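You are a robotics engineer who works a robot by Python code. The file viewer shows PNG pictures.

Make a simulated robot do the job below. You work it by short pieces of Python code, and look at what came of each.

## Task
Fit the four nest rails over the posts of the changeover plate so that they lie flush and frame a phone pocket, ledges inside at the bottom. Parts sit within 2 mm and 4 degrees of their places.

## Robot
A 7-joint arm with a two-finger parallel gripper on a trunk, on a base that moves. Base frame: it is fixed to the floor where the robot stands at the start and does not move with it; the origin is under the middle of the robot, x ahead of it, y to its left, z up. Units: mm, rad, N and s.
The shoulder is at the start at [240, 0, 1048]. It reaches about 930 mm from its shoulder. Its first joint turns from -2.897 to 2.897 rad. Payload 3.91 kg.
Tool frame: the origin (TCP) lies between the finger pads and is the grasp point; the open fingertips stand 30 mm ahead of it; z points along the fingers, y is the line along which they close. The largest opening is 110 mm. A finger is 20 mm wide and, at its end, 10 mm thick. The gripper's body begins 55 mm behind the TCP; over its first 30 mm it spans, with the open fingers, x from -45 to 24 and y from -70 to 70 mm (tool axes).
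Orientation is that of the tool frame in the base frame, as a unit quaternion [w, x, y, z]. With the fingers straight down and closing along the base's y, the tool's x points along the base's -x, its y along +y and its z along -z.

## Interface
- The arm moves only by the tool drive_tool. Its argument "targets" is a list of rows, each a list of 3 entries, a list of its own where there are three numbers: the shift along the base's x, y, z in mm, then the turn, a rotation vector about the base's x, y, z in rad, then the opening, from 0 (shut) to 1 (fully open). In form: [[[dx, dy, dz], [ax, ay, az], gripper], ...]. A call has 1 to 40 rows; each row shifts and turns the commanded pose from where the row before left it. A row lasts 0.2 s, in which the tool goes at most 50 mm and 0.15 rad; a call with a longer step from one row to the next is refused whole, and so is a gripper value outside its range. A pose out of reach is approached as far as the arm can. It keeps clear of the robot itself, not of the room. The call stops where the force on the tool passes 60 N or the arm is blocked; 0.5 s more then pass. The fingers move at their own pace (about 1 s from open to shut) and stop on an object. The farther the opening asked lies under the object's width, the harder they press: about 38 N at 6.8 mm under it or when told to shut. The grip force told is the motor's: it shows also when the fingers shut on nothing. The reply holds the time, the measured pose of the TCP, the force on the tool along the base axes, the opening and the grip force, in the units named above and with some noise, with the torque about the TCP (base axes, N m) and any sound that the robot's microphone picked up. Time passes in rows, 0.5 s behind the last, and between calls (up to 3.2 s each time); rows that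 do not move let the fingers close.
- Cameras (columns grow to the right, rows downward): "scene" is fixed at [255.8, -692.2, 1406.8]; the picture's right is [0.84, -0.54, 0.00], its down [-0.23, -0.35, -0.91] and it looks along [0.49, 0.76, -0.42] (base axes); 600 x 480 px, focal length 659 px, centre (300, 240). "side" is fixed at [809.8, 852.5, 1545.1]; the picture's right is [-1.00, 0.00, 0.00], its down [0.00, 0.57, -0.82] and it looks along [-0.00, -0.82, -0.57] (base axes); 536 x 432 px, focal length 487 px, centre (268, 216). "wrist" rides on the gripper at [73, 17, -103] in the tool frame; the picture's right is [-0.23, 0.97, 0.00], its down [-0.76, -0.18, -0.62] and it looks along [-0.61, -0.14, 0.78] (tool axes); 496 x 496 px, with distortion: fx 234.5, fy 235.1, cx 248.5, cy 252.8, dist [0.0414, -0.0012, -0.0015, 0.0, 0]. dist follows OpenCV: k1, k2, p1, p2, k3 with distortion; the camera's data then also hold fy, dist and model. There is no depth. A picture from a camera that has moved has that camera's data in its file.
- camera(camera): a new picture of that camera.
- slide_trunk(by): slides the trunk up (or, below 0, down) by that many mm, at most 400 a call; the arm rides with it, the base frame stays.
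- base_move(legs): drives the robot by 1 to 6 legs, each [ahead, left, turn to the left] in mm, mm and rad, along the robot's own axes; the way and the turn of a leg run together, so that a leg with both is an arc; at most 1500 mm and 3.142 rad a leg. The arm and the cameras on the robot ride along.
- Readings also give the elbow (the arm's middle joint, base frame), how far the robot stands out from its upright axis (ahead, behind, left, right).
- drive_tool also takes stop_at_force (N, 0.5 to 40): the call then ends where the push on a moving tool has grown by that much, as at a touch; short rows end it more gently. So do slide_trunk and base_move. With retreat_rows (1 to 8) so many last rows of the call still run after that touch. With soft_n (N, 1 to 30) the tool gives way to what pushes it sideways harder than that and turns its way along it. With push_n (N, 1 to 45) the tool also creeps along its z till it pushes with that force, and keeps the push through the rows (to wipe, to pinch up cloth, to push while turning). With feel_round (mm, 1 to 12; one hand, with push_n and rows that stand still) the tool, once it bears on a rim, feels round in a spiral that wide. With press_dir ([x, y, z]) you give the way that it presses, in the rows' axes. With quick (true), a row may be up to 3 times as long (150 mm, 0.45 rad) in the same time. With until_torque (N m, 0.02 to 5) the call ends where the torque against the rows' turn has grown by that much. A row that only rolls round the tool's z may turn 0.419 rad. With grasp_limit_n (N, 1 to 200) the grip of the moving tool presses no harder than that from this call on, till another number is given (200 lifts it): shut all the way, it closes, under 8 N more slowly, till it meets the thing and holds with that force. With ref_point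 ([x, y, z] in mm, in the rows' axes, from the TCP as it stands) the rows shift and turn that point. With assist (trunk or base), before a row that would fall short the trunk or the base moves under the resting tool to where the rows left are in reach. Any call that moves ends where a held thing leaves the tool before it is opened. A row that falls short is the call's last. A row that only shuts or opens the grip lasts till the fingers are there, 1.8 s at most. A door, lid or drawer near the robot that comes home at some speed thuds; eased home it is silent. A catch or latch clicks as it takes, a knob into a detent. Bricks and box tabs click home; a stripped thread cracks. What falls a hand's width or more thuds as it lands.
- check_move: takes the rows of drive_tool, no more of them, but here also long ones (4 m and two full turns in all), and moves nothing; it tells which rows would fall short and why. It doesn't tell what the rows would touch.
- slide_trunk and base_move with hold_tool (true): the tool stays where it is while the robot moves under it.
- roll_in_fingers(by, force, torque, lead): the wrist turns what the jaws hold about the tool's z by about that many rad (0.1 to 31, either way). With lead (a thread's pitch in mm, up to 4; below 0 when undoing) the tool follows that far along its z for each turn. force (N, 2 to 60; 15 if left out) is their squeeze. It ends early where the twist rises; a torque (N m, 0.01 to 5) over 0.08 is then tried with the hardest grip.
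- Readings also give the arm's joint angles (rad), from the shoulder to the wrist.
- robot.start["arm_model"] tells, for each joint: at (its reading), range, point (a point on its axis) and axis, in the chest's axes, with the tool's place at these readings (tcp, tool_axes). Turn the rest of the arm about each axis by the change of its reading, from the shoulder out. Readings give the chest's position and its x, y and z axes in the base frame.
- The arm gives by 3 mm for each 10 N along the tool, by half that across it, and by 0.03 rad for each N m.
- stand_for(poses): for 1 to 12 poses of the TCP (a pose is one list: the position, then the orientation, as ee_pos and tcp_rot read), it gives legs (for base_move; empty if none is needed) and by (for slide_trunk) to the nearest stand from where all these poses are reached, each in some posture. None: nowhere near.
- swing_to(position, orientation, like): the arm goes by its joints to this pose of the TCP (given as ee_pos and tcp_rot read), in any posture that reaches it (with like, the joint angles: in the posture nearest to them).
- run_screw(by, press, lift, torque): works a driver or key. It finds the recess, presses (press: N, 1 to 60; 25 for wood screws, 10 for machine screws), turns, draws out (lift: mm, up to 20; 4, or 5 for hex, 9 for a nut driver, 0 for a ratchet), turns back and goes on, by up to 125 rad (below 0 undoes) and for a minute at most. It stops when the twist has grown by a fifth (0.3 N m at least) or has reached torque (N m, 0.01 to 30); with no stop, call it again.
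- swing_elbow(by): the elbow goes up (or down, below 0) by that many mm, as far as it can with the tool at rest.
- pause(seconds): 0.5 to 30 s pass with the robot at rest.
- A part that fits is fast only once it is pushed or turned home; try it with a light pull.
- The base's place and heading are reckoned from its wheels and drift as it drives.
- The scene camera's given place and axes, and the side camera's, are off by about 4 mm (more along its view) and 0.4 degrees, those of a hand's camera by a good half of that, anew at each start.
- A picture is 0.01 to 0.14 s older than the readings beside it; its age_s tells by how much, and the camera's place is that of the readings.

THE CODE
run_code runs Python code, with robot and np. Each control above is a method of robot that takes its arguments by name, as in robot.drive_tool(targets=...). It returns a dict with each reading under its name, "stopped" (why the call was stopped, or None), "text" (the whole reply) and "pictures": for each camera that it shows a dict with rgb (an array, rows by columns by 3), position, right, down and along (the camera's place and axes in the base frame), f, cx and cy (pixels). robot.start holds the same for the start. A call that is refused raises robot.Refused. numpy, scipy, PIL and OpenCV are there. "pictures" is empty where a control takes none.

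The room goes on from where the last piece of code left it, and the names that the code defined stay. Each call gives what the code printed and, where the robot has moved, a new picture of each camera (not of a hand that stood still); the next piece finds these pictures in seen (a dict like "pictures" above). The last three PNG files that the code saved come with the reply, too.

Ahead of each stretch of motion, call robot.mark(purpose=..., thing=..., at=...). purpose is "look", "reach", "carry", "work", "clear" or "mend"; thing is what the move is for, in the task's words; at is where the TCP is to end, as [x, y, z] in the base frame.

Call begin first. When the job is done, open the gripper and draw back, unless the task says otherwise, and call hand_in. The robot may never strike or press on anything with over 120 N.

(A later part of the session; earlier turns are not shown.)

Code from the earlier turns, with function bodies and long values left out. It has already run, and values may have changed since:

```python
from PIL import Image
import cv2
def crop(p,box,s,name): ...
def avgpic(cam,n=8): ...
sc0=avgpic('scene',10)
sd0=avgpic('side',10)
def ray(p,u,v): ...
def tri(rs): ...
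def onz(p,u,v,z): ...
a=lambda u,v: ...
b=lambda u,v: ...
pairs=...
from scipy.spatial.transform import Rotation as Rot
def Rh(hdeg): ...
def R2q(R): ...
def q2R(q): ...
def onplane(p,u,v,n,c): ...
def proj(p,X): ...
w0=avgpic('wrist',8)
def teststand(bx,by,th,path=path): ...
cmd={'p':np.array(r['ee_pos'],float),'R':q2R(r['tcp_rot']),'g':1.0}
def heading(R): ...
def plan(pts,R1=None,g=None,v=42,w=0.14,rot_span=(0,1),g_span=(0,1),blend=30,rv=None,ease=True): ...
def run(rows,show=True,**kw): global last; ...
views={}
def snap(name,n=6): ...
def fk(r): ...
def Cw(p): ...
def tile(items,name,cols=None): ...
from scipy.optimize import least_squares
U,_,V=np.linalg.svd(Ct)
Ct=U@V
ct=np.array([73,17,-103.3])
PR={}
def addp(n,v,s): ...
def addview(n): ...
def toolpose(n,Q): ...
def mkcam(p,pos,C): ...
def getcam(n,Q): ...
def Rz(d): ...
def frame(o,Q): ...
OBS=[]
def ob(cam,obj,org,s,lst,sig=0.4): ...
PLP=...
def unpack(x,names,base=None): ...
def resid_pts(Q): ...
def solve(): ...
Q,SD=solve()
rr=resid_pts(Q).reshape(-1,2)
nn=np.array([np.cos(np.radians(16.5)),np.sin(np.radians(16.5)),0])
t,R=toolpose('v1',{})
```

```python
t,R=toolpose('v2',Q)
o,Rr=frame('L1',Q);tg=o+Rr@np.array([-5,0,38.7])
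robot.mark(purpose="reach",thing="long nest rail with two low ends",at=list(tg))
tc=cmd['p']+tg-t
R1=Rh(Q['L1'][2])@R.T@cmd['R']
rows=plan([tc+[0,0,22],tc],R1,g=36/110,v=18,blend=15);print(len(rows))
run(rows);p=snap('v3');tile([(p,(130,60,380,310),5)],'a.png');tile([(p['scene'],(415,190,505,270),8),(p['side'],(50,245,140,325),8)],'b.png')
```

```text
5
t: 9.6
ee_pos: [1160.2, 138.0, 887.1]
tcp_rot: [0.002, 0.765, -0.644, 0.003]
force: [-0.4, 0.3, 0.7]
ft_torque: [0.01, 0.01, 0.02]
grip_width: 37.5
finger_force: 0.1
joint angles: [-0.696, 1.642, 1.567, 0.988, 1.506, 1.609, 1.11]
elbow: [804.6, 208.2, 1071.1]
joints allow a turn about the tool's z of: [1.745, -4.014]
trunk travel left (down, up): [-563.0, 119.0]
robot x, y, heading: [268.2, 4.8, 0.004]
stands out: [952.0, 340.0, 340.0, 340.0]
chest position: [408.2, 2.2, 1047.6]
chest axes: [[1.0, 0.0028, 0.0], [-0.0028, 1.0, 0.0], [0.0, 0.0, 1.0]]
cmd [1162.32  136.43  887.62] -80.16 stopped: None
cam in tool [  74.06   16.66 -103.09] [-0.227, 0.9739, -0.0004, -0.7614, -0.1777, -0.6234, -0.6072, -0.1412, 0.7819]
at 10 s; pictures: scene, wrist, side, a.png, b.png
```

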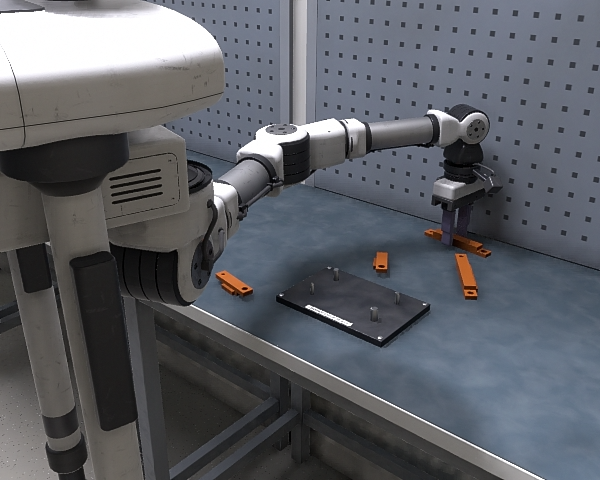

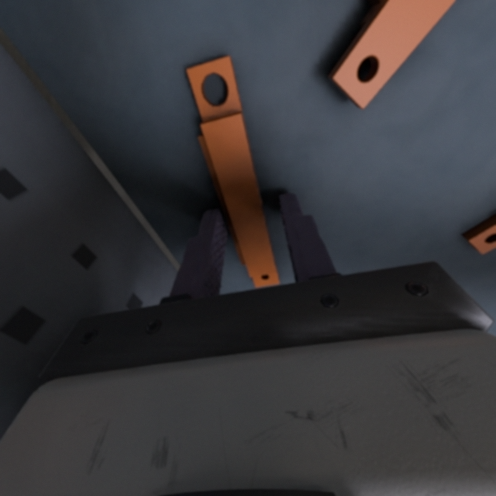

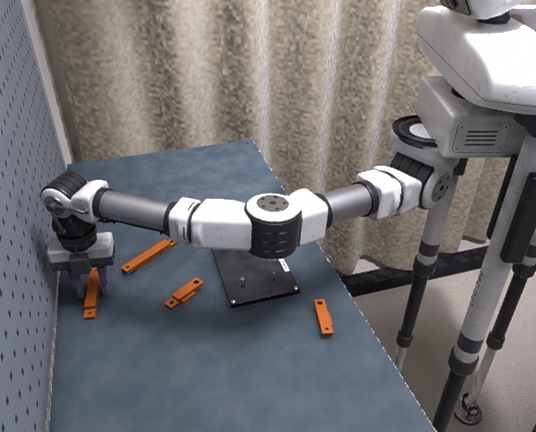

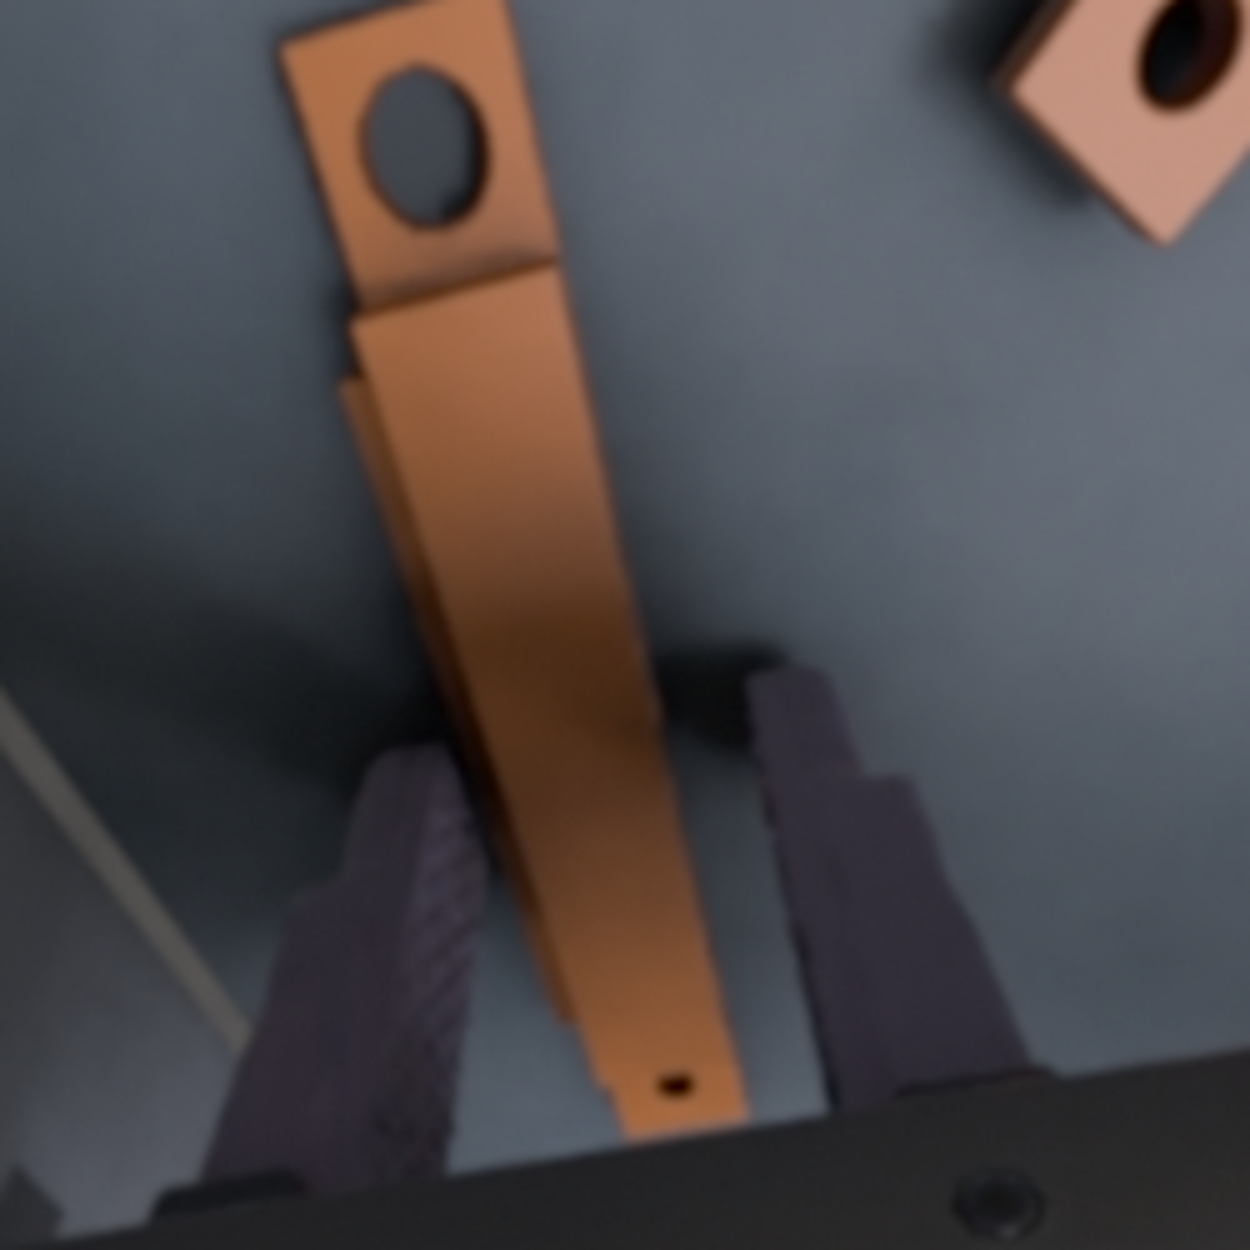

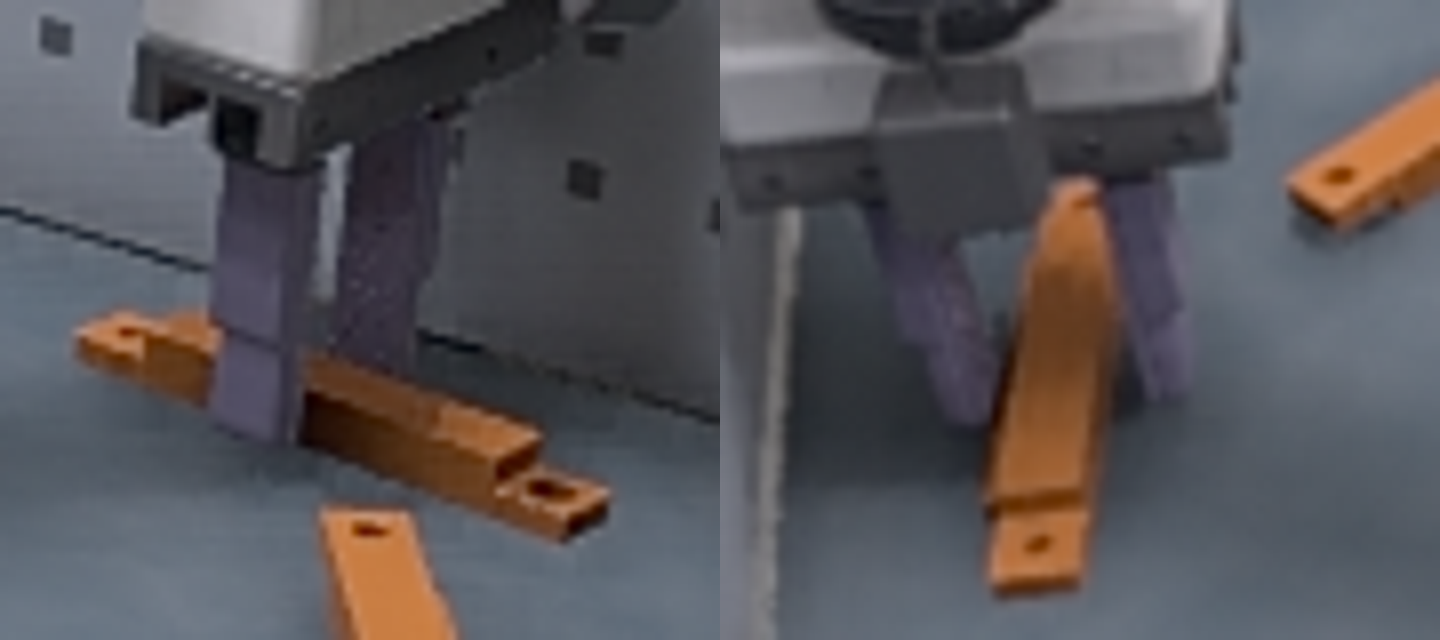

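```python
addview('v3')
ob('v3','L1',(130,60),5,[('H,0,h/2',(425,146)),('H+e,w/2,h/2',(277,47)),('H-lap,w/2,h',(350,322)),('H-lap,-w/2,h',(559,262)),('H-lg,w/2+lw,lh',(337,383)),('-H+lg,w/2+lw,lh',(556,1026)),('-H+lap,w/2,h',(594,1090))])
ob('v3','L2',(130,60),5,[('-H-e,w/2,h',(1008,92)),('-H-e,-w/2,h',(1165,249)),('-H,0,h',(1190,46))])
Q,SD=solve()
for n in Q: print(n,np.round(Q[n],4).tolist(),'+-',np.round(SD[n],3).tolist())
rr=resid_pts(Q).reshape(-1,2);print('rms',rr.std());print(rr[-10:]*.4)
t,R=toolpose('v3',Q);o,Rr=frame('L1',Q);print(t,heading(R),R[:,2]*1000,'rail bottom in tool',R.T@(o-t))
```

```text
z0 848.7265 +- 0.621
tp 10.875 +- 0.884
hp 20.8157 +- 0.876
h 15.5909 +- 0.351
w 20.5261 +- 0.134
e 10.0392 +- 0.106
Ll 124.0906 +- 0.359
Ls 66.4084 +- 0.332
lap 10.2296 +- 0.133
lw 4.8855 +- 0.155
lh 7.2398 +- 0.462
lg 16.331 +- 0.15
sx 97.4121 +- 0.384
sy 64.7397 +- 0.288
sh 1.0003 +- 0.697
L1 [1163.5945, 131.9388, -80.1562] +- [0.578, 0.588, 0.163]
L2 [1070.6359, 18.9664, -128.141] +- [0.577, 0.526, 0.176]
S1 [978.9123, 139.9059, 49.4478] +- [0.615, 0.632, 0.336]
S2 [707.4006, 206.5306, 95.8379] +- [1.062, 1.286, 0.702]
PL [849.434, 54.6017, -73.0862] +- [0.727, 0.733, 0.172]
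scene [1.4689, 6.0396, -2.45, -0.0082, -0.0045, -0.0] +- [2.543, 2.766, 2.083, 0.002, 0.001, 0.002]
side [1.6153, -2.4493, -0.2377, 0.0011, -0.0009, 0.0011] +- [3.092, 2.486, 2.445, 0.002, 0.002, 0.003]
he [1.8789, -1.2998, 0.4973, 0.0017, -0.0049, 0.002] +- [0.477, 0.501, 0.543, 0.002, 0.003, 0.002]
v1 [0.9004, -0.3902, 0.0398, 0.0008, -0.0014, -0.0009] +- [0.701, 0.624, 0.413, 0.002, 0.002, 0.002]
v2 [-0.9918, 0.0997, 0.1229, 0.0003, 0.0012, -0.0003] +- [0.535, 0.471, 0.364, 0.002, 0.002, 0.002]
so -4.5491 +- 0.356
v3 [-0.0153, 0.2302, -0.1166, -0.0008, 0.0004, -0.0003] +- [0.533, 0.486, 0.379, 0.002, 0.002, 0.002]
rms 0.764302245614306
[[ 0.02  1.02]
 [ 0.08 -0.64]
 [-0.51 -0.21]
 [-0.26  0.25]
 [ 0.11 -0.13]
 [ 0.06  0.03]
 [ 0.52 -0.48]
 [ 0.21 -0.52]
 [ 0.19  0.39]
 [-0.21  0.31]]
[1160.62  137.33  886.84] -80.18314737269897 [   1.06   -6.88 -999.98] rail bottom in tool [ 5.56 -2.02 38.15]
at 10 s; pictures: none, as the robot has not moved
```

```python
run([[[1.4,0.2,0],[0,0,0],0.22],[[0,0,0],[0,0,0],0.0]])
p=snap('v4');tile([(p,(130,50,380,300),5)],'a.png')
```

```text
t: 10.5
ee_pos: [1162.8, 136.2, 888.3]
tcp_rot: [0.001, 0.765, -0.644, 0.004]
force: [0.7, 0.1, 2.3]
ft_torque: [-0.02, -0.03, -0.01]
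grip_width: 18.9
finger_force: 38.6
joint angles: [-0.691, 1.644, 1.567, 0.977, 1.506, 1.611, 1.114]
elbow: [807.9, 206.7, 1075.0]
joints allow a turn about the tool's z of: [1.745, -4.014]
trunk travel left (down, up): [-563.0, 119.0]
robot x, y, heading: [268.2, 4.8, 0.004]
stands out: [953.0, 340.0, 340.0, 340.0]
chest position: [408.1, 2.1, 1047.7]
chest axes: [[1.0, 0.0028, 0.0002], [-0.0028, 1.0, 0.0], [-0.0002, 0.0, 1.0]]
cmd [1163.72  136.63  887.62] -80.16 stopped: None
cam in tool [  71.8    16.68 -103.63] [-0.2273, 0.9738, -0.0016, -0.7604, -0.1786, -0.6243, -0.6084, -0.1407, 0.7811]
at 11 s; pictures: scene, wrist, side, a.png
```

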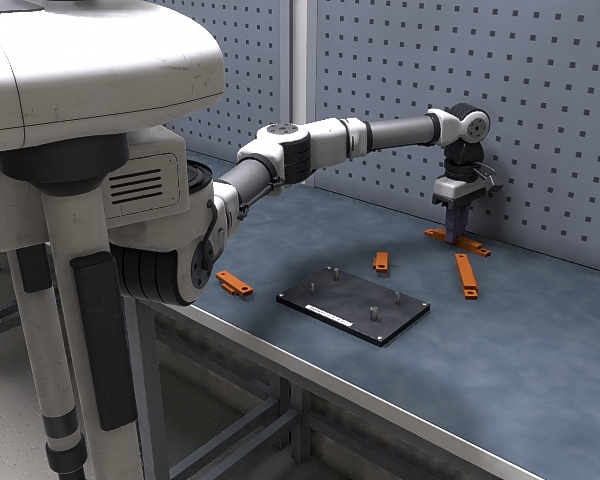

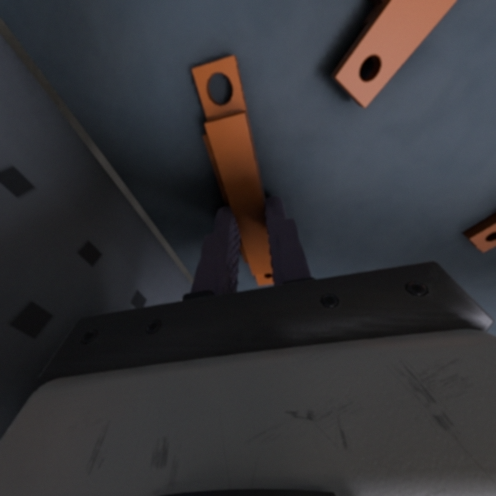

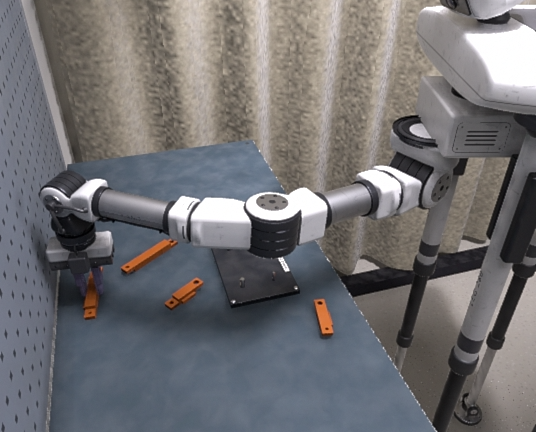

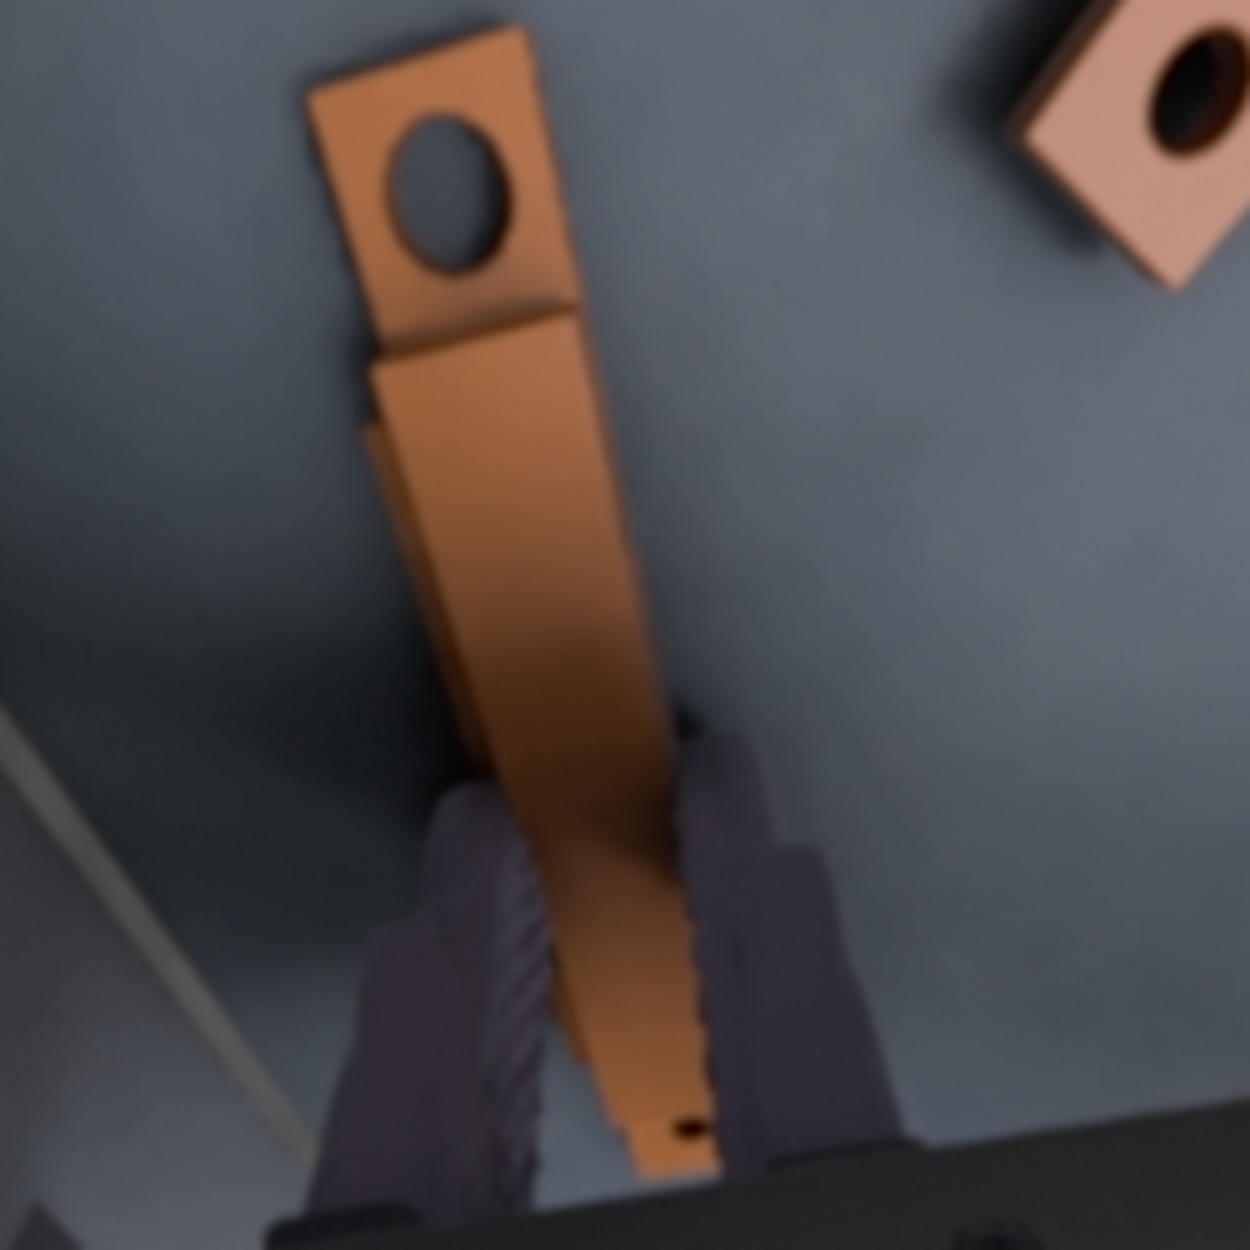

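```python
robot.mark(purpose="carry",thing="long nest rail with two low ends",at=[816,50,898])
rows=plan([cmd['p']+[-4,0,55],[930,84,948],[861,64,938]],Rh(Q['PL'][2]),rot_span=(0.15,0.9),blend=28);print(len(rows))
run(rows);p=snap('v5',10);tile([(p,(110,30,410,300),5)],'a.png')
```

```text
11
t: 13.4
ee_pos: [860.0, 64.9, 939.3]
tcp_rot: [0.001, 0.803, -0.596, 0.0]
force: [0.2, 1.0, -0.5]
ft_torque: [-0.01, -0.01, 0.01]
grip_width: 18.9
finger_force: 37.9
joint angles: [-1.328, 1.726, 1.356, 2.262, 1.311, 1.632, 0.319]
elbow: [626.4, 340.4, 1111.6]
joints allow a turn about the tool's z of: [2.618, -2.269]
trunk travel left (down, up): [-563.0, 119.0]
robot x, y, heading: [268.2, 4.8, 0.004]
stands out: [653.0, 340.0, 405.0, 340.0]
chest position: [407.3, 2.3, 1049.1]
chest axes: [[1.0, 0.0028, 0.0], [-0.0028, 1.0, 0.0], [0.0, 0.0, 1.0]]
cmd [861.  64. 938.] -73.09 stopped: None
cam in tool [  73.21   16.22 -102.59] [-0.2267, 0.974, -0.0007, -0.7627, -0.1779, -0.6218, -0.6058, -0.1404, 0.7833]
at 13 s; pictures: scene, wrist, side, a.png
```

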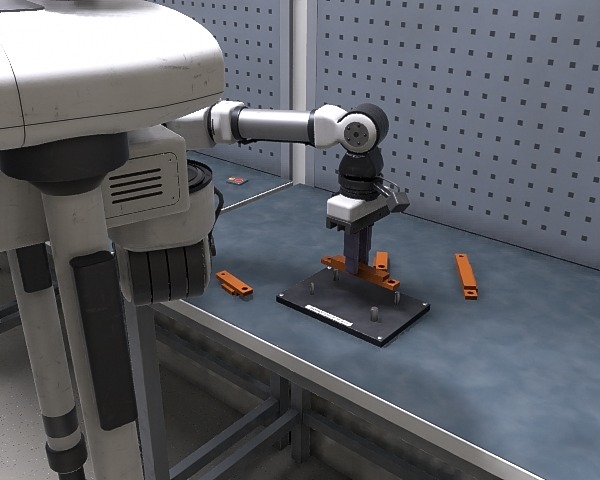

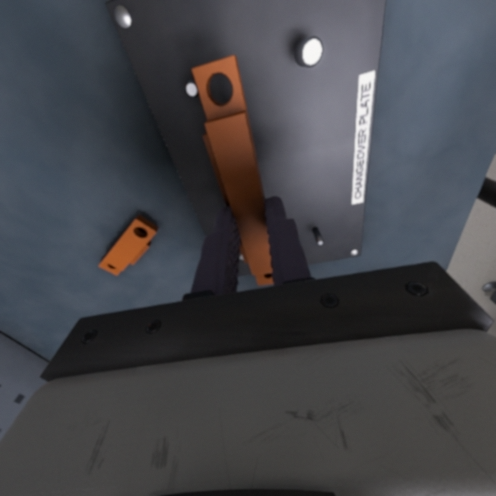

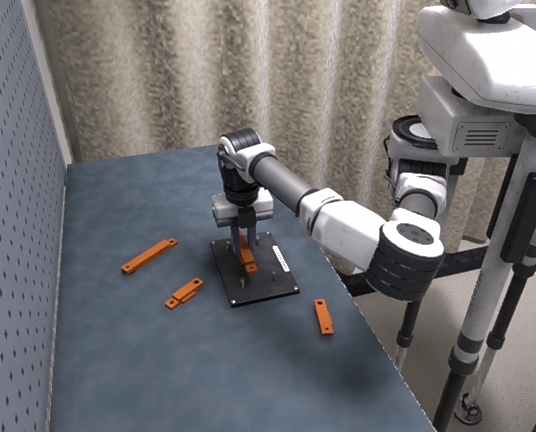

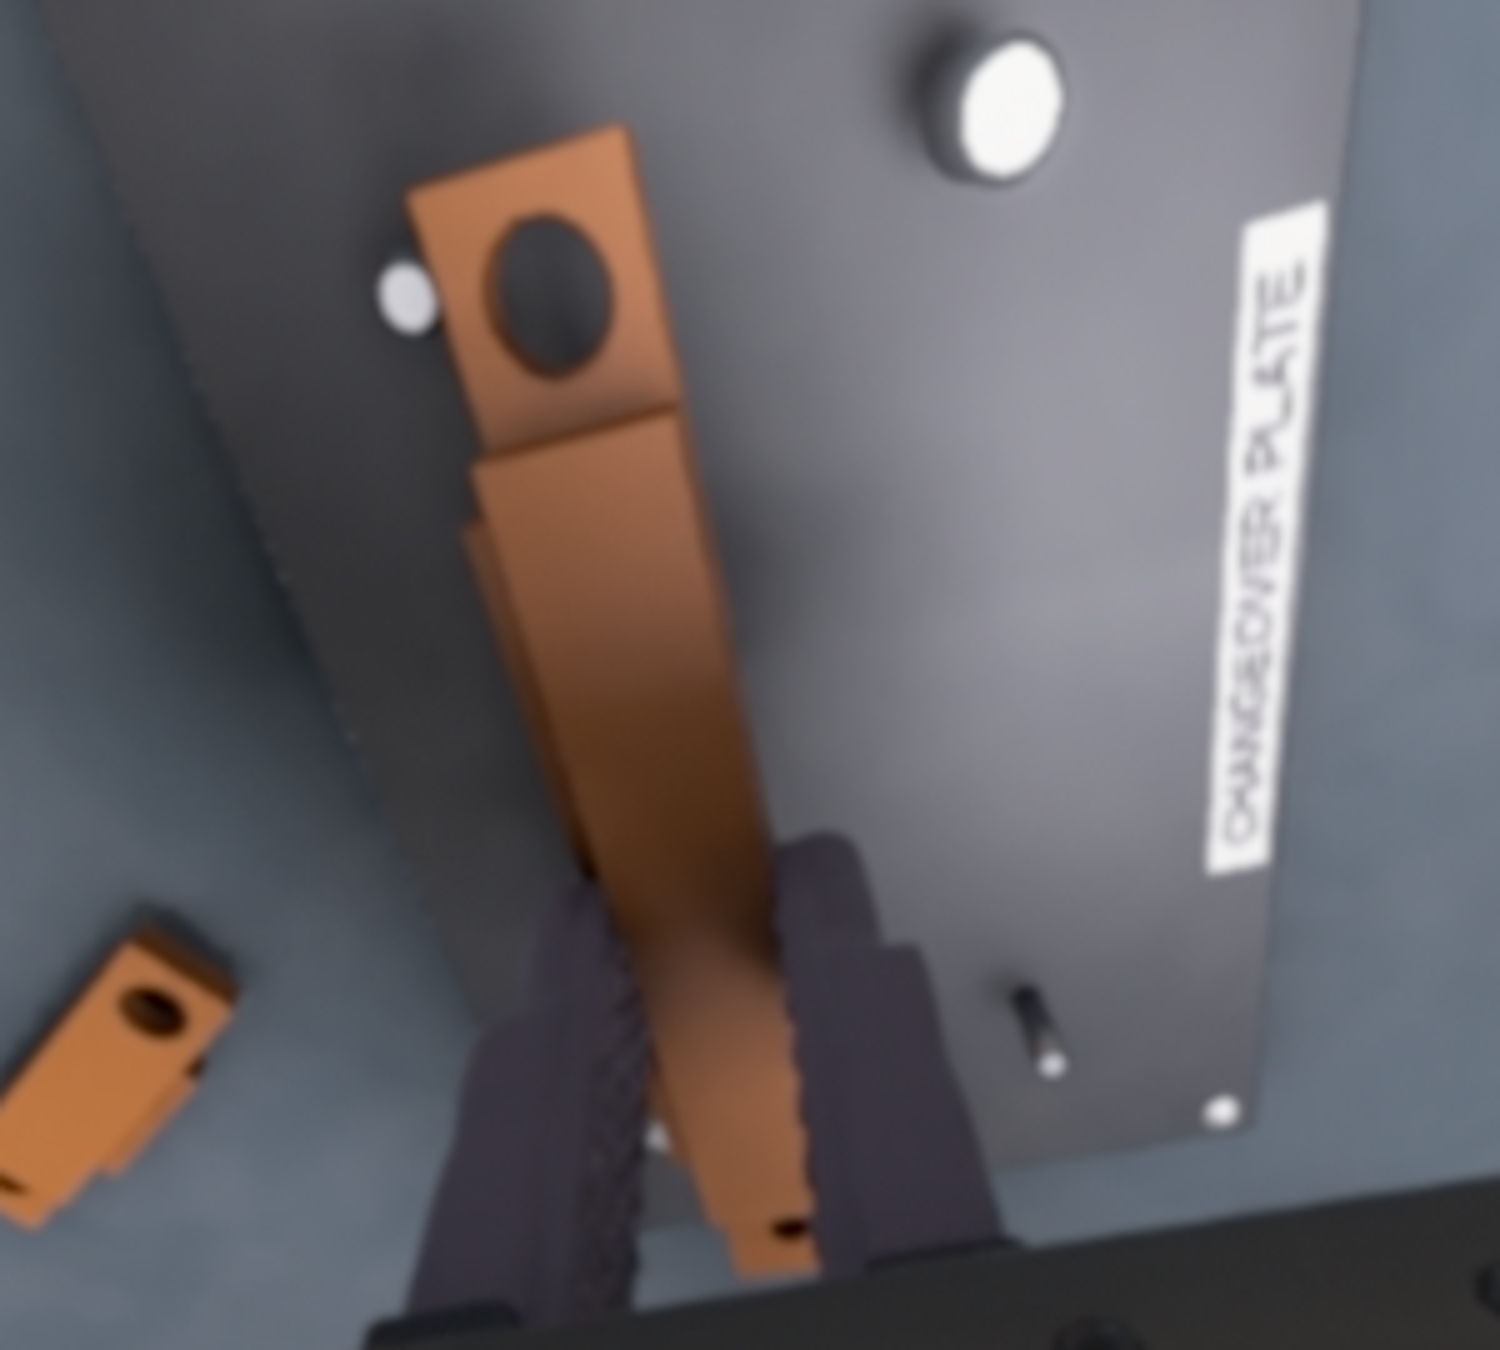

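```python
from scipy.ndimage import map_coordinates, gaussian_filter1d
def seg(a_,b_,n=8,m=0.15):
    t=np.linspace(m,1-m,n)[:,None];return np.array(a_,float)*(1-t)+np.array(b_,float)*t
def circ(c,r,a0=0,a1=360,n=16):
    t=np.radians(np.linspace(a0,a1,n,endpoint=(a1-a0)<360));return np.array(c,float)+r*np.column_stack([np.cos(t),np.sin(t),0*t])
ENV={'seg':seg,'circ':circ}
_frame0=frame
def frame(o,Q):
    if o.startswith('H'):  # held rail: 'HL1' in tool frame, 'HL1@v5' in the base frame
        nm,_,v=o.partition('@');d=Q[nm];R=Rot.from_rotvec(d[3:]).as_matrix()@HB[nm];t=d[:3]
        if v: tt,RR=toolpose(v,Q);return tt+RR@t,RR@R
        return t,R
    return _frame0(o,Q)
HB={}
EO={}
def edges(cam,img,obj,exs,rng=3.5,sig=0.35,minc=6,key=None):
    L='Ls' if 'S' in obj[:2] else 'Ll'
    c=getcam(cam,Q);t,R=frame(obj,Q);out=[]
    for ex in exs:
        code=compile(ex.replace('H','(%s/2)'%L),'','eval');X=eval(code,ENV,Q);uv=proj(c,t+X@R.T)
        tg=np.gradient(uv,axis=0,edge_order=2);tg/=np.linalg.norm(tg,axis=1)[:,None];nr=np.column_stack([-tg[:,1],tg[:,0]])
        s=np.arange(-rng-2,rng+2.01,0.1);P_=[];ok=[]
        for q,n_ in zip(uv,nr):
            xy=q+s[:,None]*n_-0.5
            pr=np.stack([map_coordinates(img['rgb'][:,:,k],[xy[:,1],xy[:,0]],order=1,mode='nearest') for k in range(3)],1)
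            g=np.linalg.norm(gaussian_filter1d(pr,6,axis=0,order=1,mode='nearest'),axis=1)*10
            gi=g*(np.abs(s)<=rng);k=gi.argmax();P_.append(q+s[k]*n_)
            ok.append(g[k]>minc/3 and abs(s[k])<rng-0.15 and 3<q[0]<img['rgb'].shape[1]-3 and 3<q[1]<img['rgb'].shape[0]-3)
        out.append((cam,obj,ex,code,np.array(P_),nr,np.array(ok),sig*np.sqrt(len(uv)/4)))
    EO[key or (cam,obj)]=out
def resid_edges(Q,detail=False):
    cams={};fr={};out=[]
    for lst in EO.values():
        for cam,obj,ex,code,uv,nr,ok,sig in lst:
            if cam not in cams: cams[cam]=getcam(cam,Q)
            if obj not in fr: fr[obj]=frame(obj,Q)
            t,R=fr[obj];e_=((proj(cams[cam],t+eval(code,ENV,Q)@R.T)-uv)*nr).sum(1)[ok]
            if detail and cam in detail: print(cam,obj,ex[:52],ok.sum(),'mean %.2f sd %.2f'%(e_.mean(),e_.std()) if ok.any() else '')
            out.append(e_/sig)
    return np.concatenate(out) if out else np.zeros(0)
def solve(names=None):
    global Q,SD
    names=names or list(PR);x0=np.concatenate([PR[n][0] for n in names]);sg=np.concatenate([PR[n][1] for n in names])
    xi=np.concatenate([np.atleast_1d(Q.get(n,PR[n][0])) for n in names])
    def f(z):
        q=unpack(x0+z*sg,names,Q);return np.r_[resid_pts(q),resid_edges(q),z]
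    s=least_squares(f,(xi-x0)/sg,loss='soft_l1',f_scale=1.5,x_scale='jac',ftol=1e-5,max_nfev=15)
    sd=np.sqrt(np.diag(np.linalg.inv(s.jac.T@s.jac)))*sg
    Q=unpack(x0+s.x*sg,names,Q);SD=unpack(sd,names,SD)
def newp(n,v,s):
    addp(n,v,s);Q[n]=PR[n][0].copy() if np.size(v)>1 else float(v)
def newview(n): newp(n,[0]*6,[1,1,.6,.002,.002,.002])
def show(ns):
    for n in ns: print(n,np.round(Q[n],4 if np.size(Q[n])>3 else 2).tolist(),'+-',np.round(SD[n],3).tolist())
def overlay(cam,img,box,s,name,keys):
    im=Image.fromarray(np.clip(255*(img['rgb']/255.)**0.75,0,255).astype(np.uint8)).crop(box);im=np.array(im.resize((im.width*s,im.height*s),Image.BICUBIC))
    for k in keys:
        for c,obj,ex,code,uv,nr,ok,sig in EO[k]:
            t,R=frame(obj,Q);m=proj(getcam(c,Q),t+eval(code,ENV,Q)@R.T)
            cv2.polylines(im,[np.round((m-box[:2])*s).astype(np.int32)],False,(0,255,0),1,cv2.LINE_AA)
            for q in uv[ok]: cv2.circle(im,tuple(int(x) for x in np.round((q-box[:2])*s)),2,(255,0,255),-1)
    Image.fromarray(im).save(name)
newview('v5');HB['HL1']=np.diag([1.,-1,-1]);newp('HL1',[5.5,0,38.5,0,0,0],[3,.3,1.5,.02,.012,.004])
for n,v in dict(rA=2,rB=5,rC=3,rD=4,hA=3.3,hB=6.3,hC=4.3,hD=5.3,bx=50,by0=-63,by1=-75,px=104,py0=-76,py1=67).items(): newp(n,v,5)
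ob('v5','PL',(110,30),5,[(PLP['B'],(1012,110)),(PLP['C'],(408,298)),(PLP['A'],(1052,1064)),(PLP['scrA'],(1222,1111)),('bx,by0,tp',(1245,226)),('bx,by1,tp',(1329,199)),('-bx,by0,tp',(1205,877)),('-bx,by1,tp',(1268,864))],0.5)
ob('v5','S1',(110,30),5,[('-H,0,h',(153,1011))])
solve()
hL1=['circ((H,0,h/2),hB)','seg((H+e,-w/2,h/2),(H+e,w/2,h/2))','seg((H+e,w/2,h/2),(H-lap,w/2,h/2))','seg((H+e,-w/2,h/2),(H-lap,-w/2,h/2))','seg((H-lap,-w/2,h),(12,-w/2,h))']
plB=['circ((Ll/2,-Ls/2,tp+hp),rB)'];plC=['circ((Ll/2,Ls/2,tp+hp),rC)'];plA=['circ((-Ll/2,-Ls/2,tp+hp),rA,70,290,8)'];plD=['circ((-Ll/2,Ls/2,tp+hp),rD)']
lab=['seg((bx,by0,tp),(-bx,by0,tp),12,.05)','seg((bx,by1,tp),(-bx,by1,tp),12,.05)','seg((bx,by0,tp),(bx,by1,tp),4,.25)','seg((-bx,by0,tp),(-bx,by1,tp),4,.25)']
p=views['v5']
for it in range(2):
    edges('tool',p,'HL1',hL1,rng=3.5-it*1.5);edges('v5',p,'PL',plB+plC+plA+lab,rng=2);solve()
show([n for n in Q if n not in('scene','side')]);resid_edges(Q,['tool','v5'])
overlay('v5',p,(170,30,390,300),5,'a.png',[('tool','HL1'),('v5','PL')])
tile([(p,(250,255,290,295),16),(p,(300,220,340,260),16),(p['scene'],(315,245,405,295),8),(p['side'],(230,245,290,295),12)],'b.png',2)
```

```text
z0 848.86 +- 0.624
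tp 11.24 +- 0.613
hp 20.45 +- 0.442
h 15.49 +- 0.365
w 20.45 +- 0.129
e 10.09 +- 0.089
Ll 124.1 +- 0.348
Ls 66.26 +- 0.241
lap 10.21 +- 0.138
lw 4.95 +- 0.157
lh 7.15 +- 0.478
lg 16.31 +- 0.151
sx 97.2 +- 0.374
sy 65.03 +- 0.293
sh 0.52 +- 0.505
L1 [1163.51, 131.73, -80.14] +- [0.605, 0.584, 0.156]
L2 [1070.49, 18.7, -128.15] +- [0.563, 0.524, 0.176]
S1 [978.84, 139.6, 49.47] +- [0.587, 0.599, 0.341]
S2 [707.25, 206.18, 95.86] +- [1.001, 1.23, 0.712]
PL [849.2, 54.3, -73.06] +- [0.637, 0.682, 0.14]
he [1.9475, -1.0957, 0.2818, 0.003, -0.0047, 0.0021] +- [0.465, 0.47, 0.555, 0.002, 0.003, 0.002]
v1 [0.6432, -0.5081, 0.0766, 0.0006, -0.0009, -0.0009] +- [0.635, 0.625, 0.404, 0.002, 0.002, 0.002]
v2 [-1.136, -0.059, 0.105, 0.0003, 0.0015, 0.0001] +- [0.562, 0.463, 0.358, 0.002, 0.002, 0.001]
so -4.44 +- 0.343
v3 [-0.1005, 0.0757, -0.2048, -0.0008, 0.0004, -0.0002] +- [0.554, 0.477, 0.376, 0.002, 0.002, 0.002]
v5 [0.5621, 0.9787, 0.0825, 0.0006, -0.0009, 0.0005] +- [0.599, 0.618, 0.419, 0.002, 0.002, 0.002]
HL1 [5.1402, 0.0983, 41.3016, -0.0073, -0.0041, -0.0044] +- [0.324, 0.26, 1.264, 0.015, 0.012, 0.004]
rA 1.9 +- 0.182
rB 4.9 +- 0.08
rC 2.92 +- 0.088
rD 4.0 +- 5.0
hA 3.3 +- 5.0
hB 6.25 +- 0.088
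hC 4.3 +- 5.0
hD 5.3 +- 5.0
bx 44.17 +- 0.151
by0 -64.02 +- 0.285
by1 -73.6 +- 0.316
px 104.0 +- 5.0
py0 -76.0 +- 5.0
py1 67.0 +- 5.0
tool HL1 circ((H,0,h/2),hB) 16 mean -0.00 sd 0.19
tool HL1 seg((H+e,-w/2,h/2),(H+e,w/2,h/2)) 8 mean -0.02 sd 0.10
tool HL1 seg((H+e,w/2,h/2),(H-lap,w/2,h/2)) 6 mean 0.06 sd 0.42
tool HL1 seg((H+e,-w/2,h/2),(H-lap,-w/2,h/2)) 8 mean -0.06 sd 0.22
tool HL1 seg((H-lap,-w/2,h),(12,-w/2,h)) 8 mean 0.01 sd 0.99
v5 PL circ((Ll/2,-Ls/2,tp+hp),rB) 16 mean -0.01 sd 0.14
v5 PL circ((Ll/2,Ls/2,tp+hp),rC) 16 mean 0.00 sd 0.10
v5 PL circ((-Ll/2,-Ls/2,tp+hp),rA,70,290,8) 8 mean -0.02 sd 0.19
v5 PL seg((bx,by0,tp),(-bx,by0,tp),12,.05) 12 mean 0.02 sd 0.11
v5 PL seg((bx,by1,tp),(-bx,by1,tp),12,.05) 12 mean 0.00 sd 0.11
v5 PL seg((bx,by0,tp),(bx,by1,tp),4,.25) 4 mean -0.01 sd 0.00
v5 PL seg((-bx,by0,tp),(-bx,by1,tp),4,.25) 4 mean 0.03 sd 0.04
at 13 s; pictures: a.png, b.png
```

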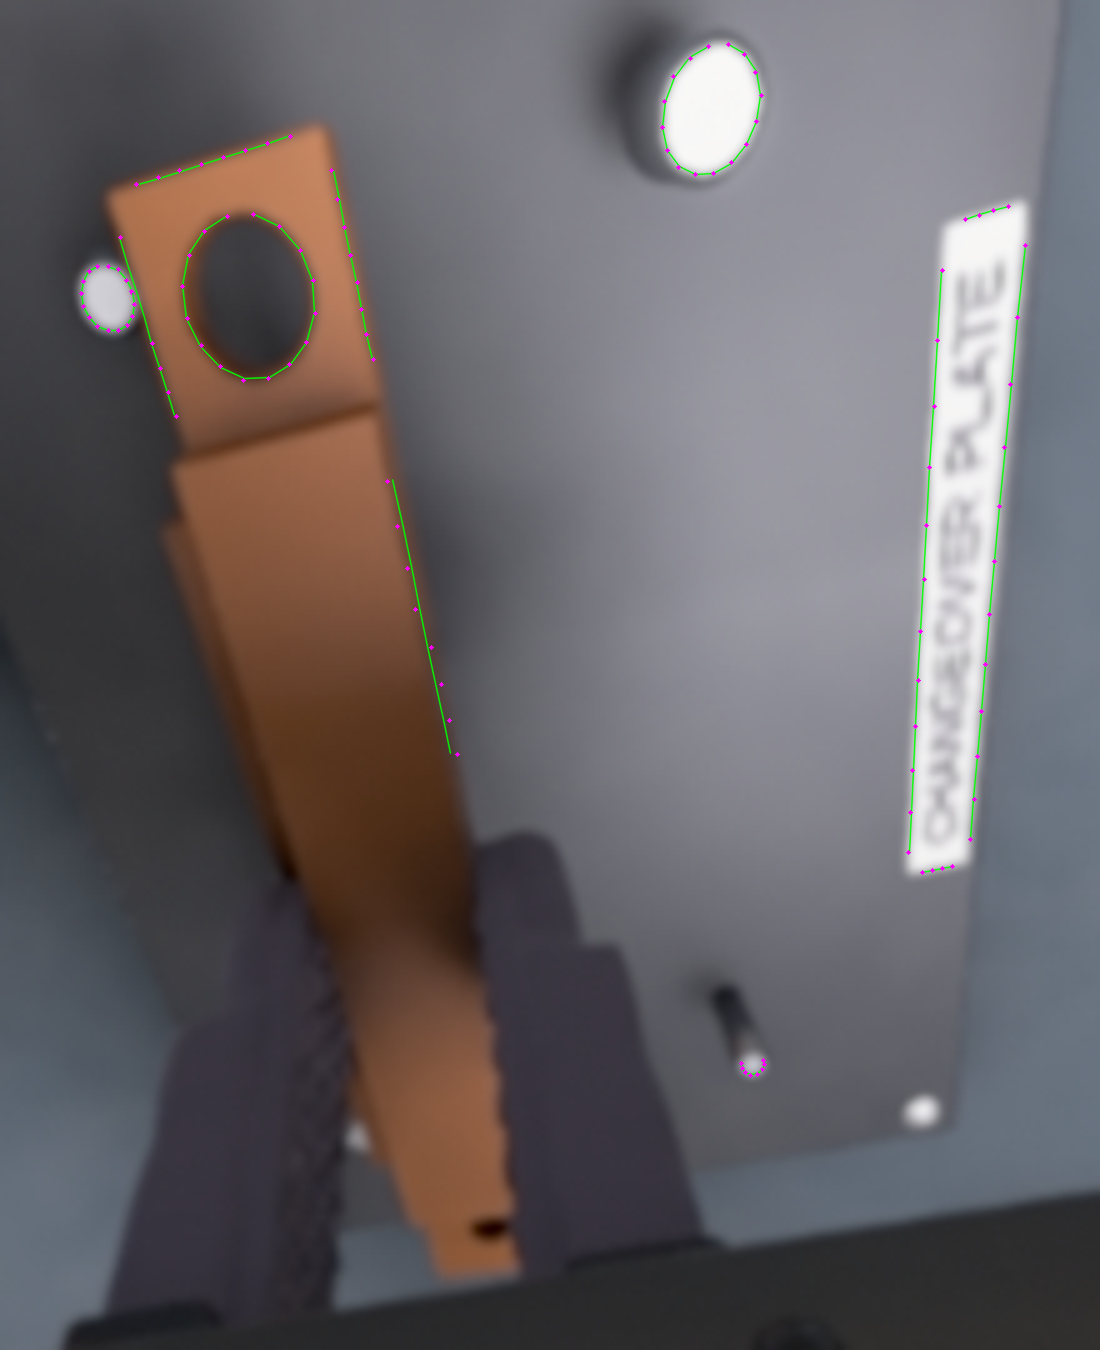

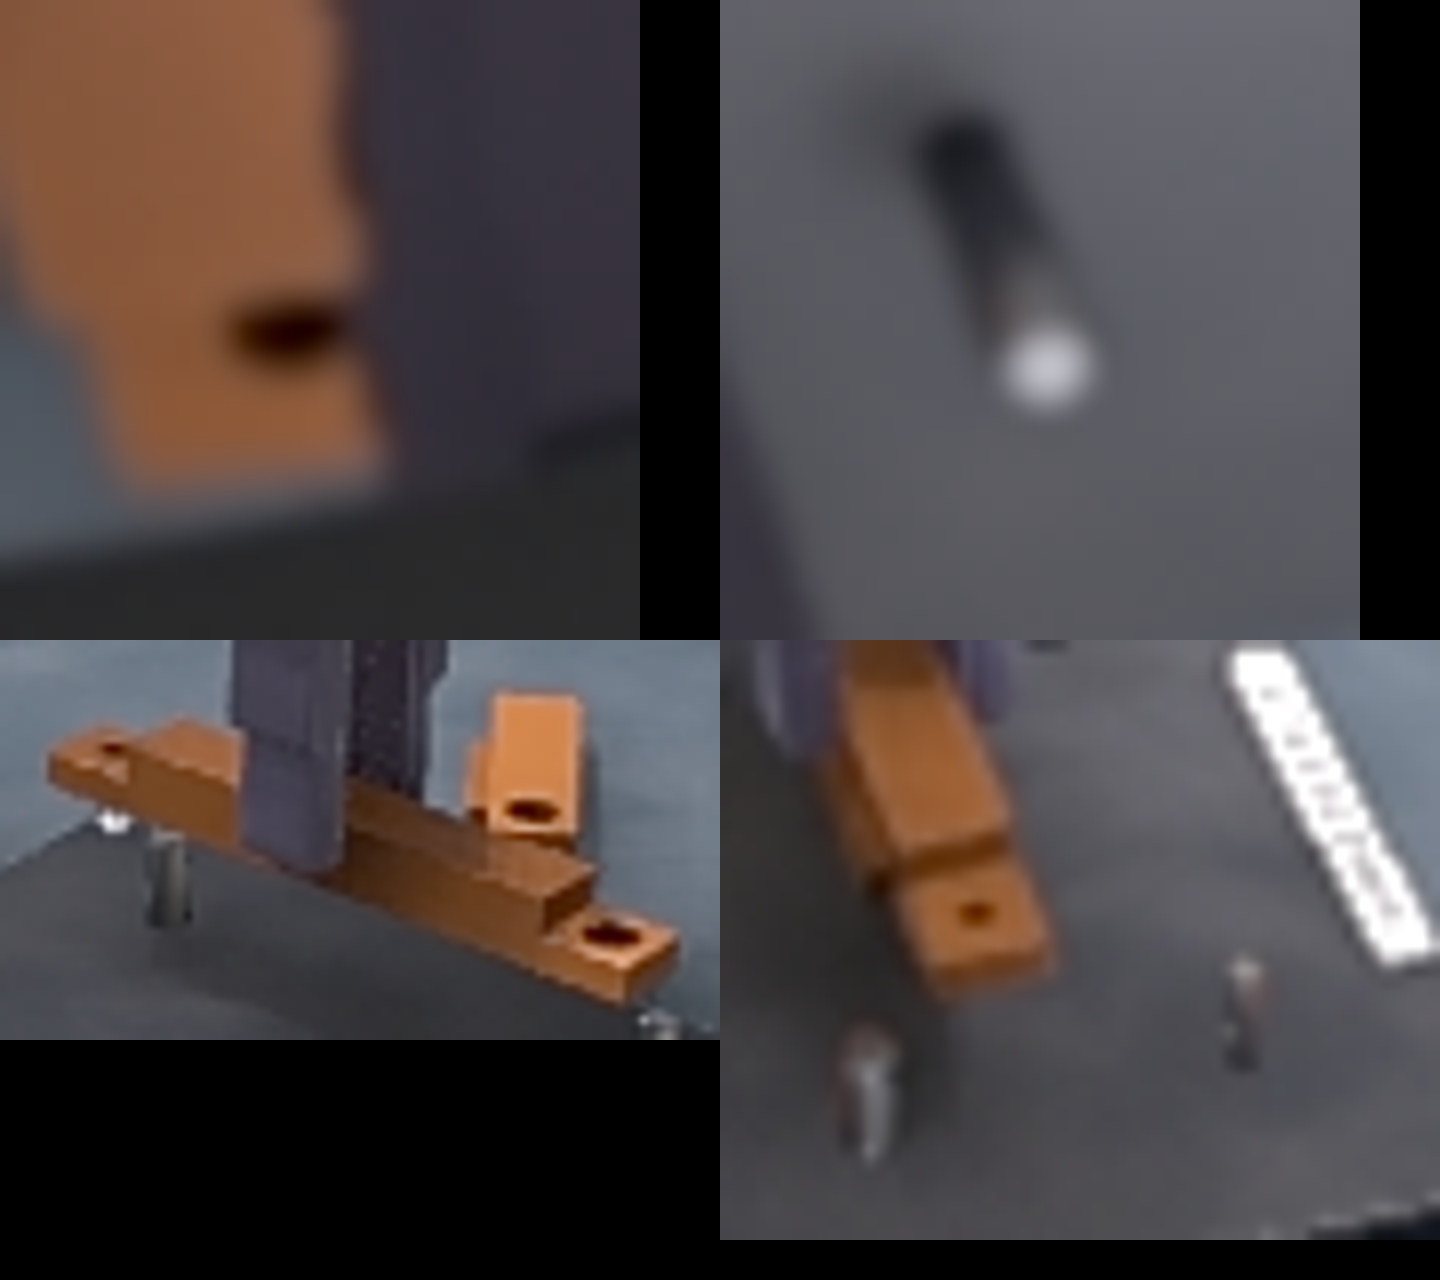

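```python
ob('scene','HL1@v5',(315,245),8,[('-H,0,h/2',(115,110)),('H,0,h/2',(612,295)),('-H-e,-w/2,h/2',(46,113)),('H+e,-w/2,h/2',(628,334)),('H+e,-w/2,0',(625,365)),('H+e,w/2,h/2',(683,299)),('H-lap,-w/2,h',(541,265)),('H-lap,w/2,h',(596,230)),('-H+lap,-w/2,h',(128,107)),('-H+lap,w/2,h',(184,78))],0.5)
ob('side','HL1@v5',(230,245),12,[('-H,0,h/2',(257,272))])
ob('tool','HL1',(250,255),16,[('-H-e,w/2,h/2',(128,512))],0.5)
ob('tool','HL1',(110,30),5,[('H-lap,w/2,h',(470,468)),('H-lap,-w/2,h',(677,409)),('H-lg,w/2+lw,lh',(462,528))],0.6)
hL1=['circ((H,0,h/2),hB)','seg((H+e,-w/2,h/2),(H+e,w/2,h/2))','seg((H+e,w/2,h/2),(H-lap,w/2,h/2))','seg((H+e,-w/2,h/2),(H-lap,-w/2,h/2))','circ((-H,0,h/2),hA,100,240,6)','seg((-H-e,-w/4,h/2),(-H-e,w/2,h/2),4,.2)','seg((-H-e,w/2,h/2),(-H,w/2,h/2),4,.3)']
PR['hA']=(np.array([3.2]),np.array([.2]))
EO.pop(('tool','HL1'));solve()
for it in range(2):
    edges('tool',p,'HL1',hL1,rng=2);solve()
show(['z0','tp','hp','h','w','Ll','Ls','lh','hA','hB','PL','he','v5','HL1']);resid_edges(Q,['tool'])
print(resid_pts(Q).reshape(-1,2)[-15:].T*.5)
SEAT={'HL1':('0,-Ls/2',0),'HS1':('Ll/2,0',90),'HL2':('0,Ls/2',180),'HS2':('-Ll/2,0',270)}
def seat(nm):
    o,R=frame('PL',Q);xy=eval(SEAT[nm][0],{},Q);return o+R@np.array([*xy,Q['tp']]),R@Rz(SEAT[nm][1])
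def align(nm,v,above):
    """commanded pose that puts the held rail `above` mm over its seat"""
    ts,Rs=seat(nm);tr,Rr=frame(nm+'@'+v,Q);tt,Rt=toolpose(v,Q)
    H=Q['Ll' if 'L' in nm else 'Ls']/2
    for sx_ in(-1,1): print('hole',sx_,'off its post (rail axes)',Rs.T@(tr+Rr@[sx_*H,0,0]-ts)-[sx_*H,0,0])
    dR=Rs@Rr.T;print('turn needed (rail axes, mrad)',Rs.T@Rot.from_matrix(dR).as_rotvec()*1000,'tool z',Rt[:,2]*1000)
    tn=ts+[0,0,above]+dR@(tt-tr);c0,R0_=views[v]['cmd'];print('tool',tt,'->',tn,'cmd',c0)
    return c0+tn-tt,dR@R0_
tc,Rc=align('HL1','v5',25);print(tc,heading(Rc),Rc[:,2]*1000)
```

```text
z0 848.79 +- 0.603
tp 10.99 +- 0.58
hp 20.54 +- 0.434
h 15.43 +- 0.339
w 20.36 +- 0.113
Ll 124.12 +- 0.338
Ls 66.3 +- 0.234
lh 7.03 +- 0.455
hA 1.89 +- 0.264
hB 6.21 +- 0.08
PL [849.31, 54.37, -73.05] +- [0.629, 0.668, 0.14]
he [1.7622, -1.314, 0.3272, 0.0024, -0.0037, 0.002] +- [0.456, 0.459, 0.536, 0.002, 0.003, 0.002]
v5 [0.5798, 1.0109, -0.0055, 0.0002, -0.0008, 0.0007] +- [0.597, 0.607, 0.393, 0.002, 0.002, 0.002]
HL1 [4.9798, 0.2376, 39.338, -0.0114, -0.0182, -0.0063] +- [0.307, 0.23, 0.545, 0.014, 0.004, 0.002]
tool HL1 circ((H,0,h/2),hB) 16 mean 0.01 sd 0.20
tool HL1 seg((H+e,-w/2,h/2),(H+e,w/2,h/2)) 8 mean 0.06 sd 0.14
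tool HL1 seg((H+e,w/2,h/2),(H-lap,w/2,h/2)) 6 mean 0.18 sd 0.44
tool HL1 seg((H+e,-w/2,h/2),(H-lap,-w/2,h/2)) 8 mean -0.12 sd 0.21
tool HL1 circ((-H,0,h/2),hA,100,240,6) 6 mean 0.30 sd 0.30
tool HL1 seg((-H-e,-w/4,h/2),(-H-e,w/2,h/2),4,.2) 4 mean 0.82 sd 0.28
tool HL1 seg((-H-e,w/2,h/2),(-H,w/2,h/2),4,.3) 4 mean -0.18 sd 0.04
[[-0.3  -0.09 -0.1  -0.12 -0.18 -0.07  0.2   0.34 -0.53 -0.21  0.04  0.35  0.42  0.17 -0.12]
 [-0.35  0.48 -0.58  0.01  0.46 -0.2   0.08  0.01 -0.24 -0.56  0.05  0.56 -0.17  0.05  0.13]]
hole -1 off its post (rail axes) [-2.37 47.24 40.36]
hole 1 off its post (rail axes) [-2.39 47.92 38.39]
turn needed (rail axes, mrad) [ 13.43 -15.9   -5.58] tool z [   -1.3    -2.8 -1000. ]
tool [861.25  65.8  938.48] -> [815.77  50.1  924.02] cmd [861.  64. 938.]
[815.52  48.3  923.54] -73.41213163503416 [  17.45  -11.34 -999.78]
at 13 s; pictures: none, as the robot has not moved
```

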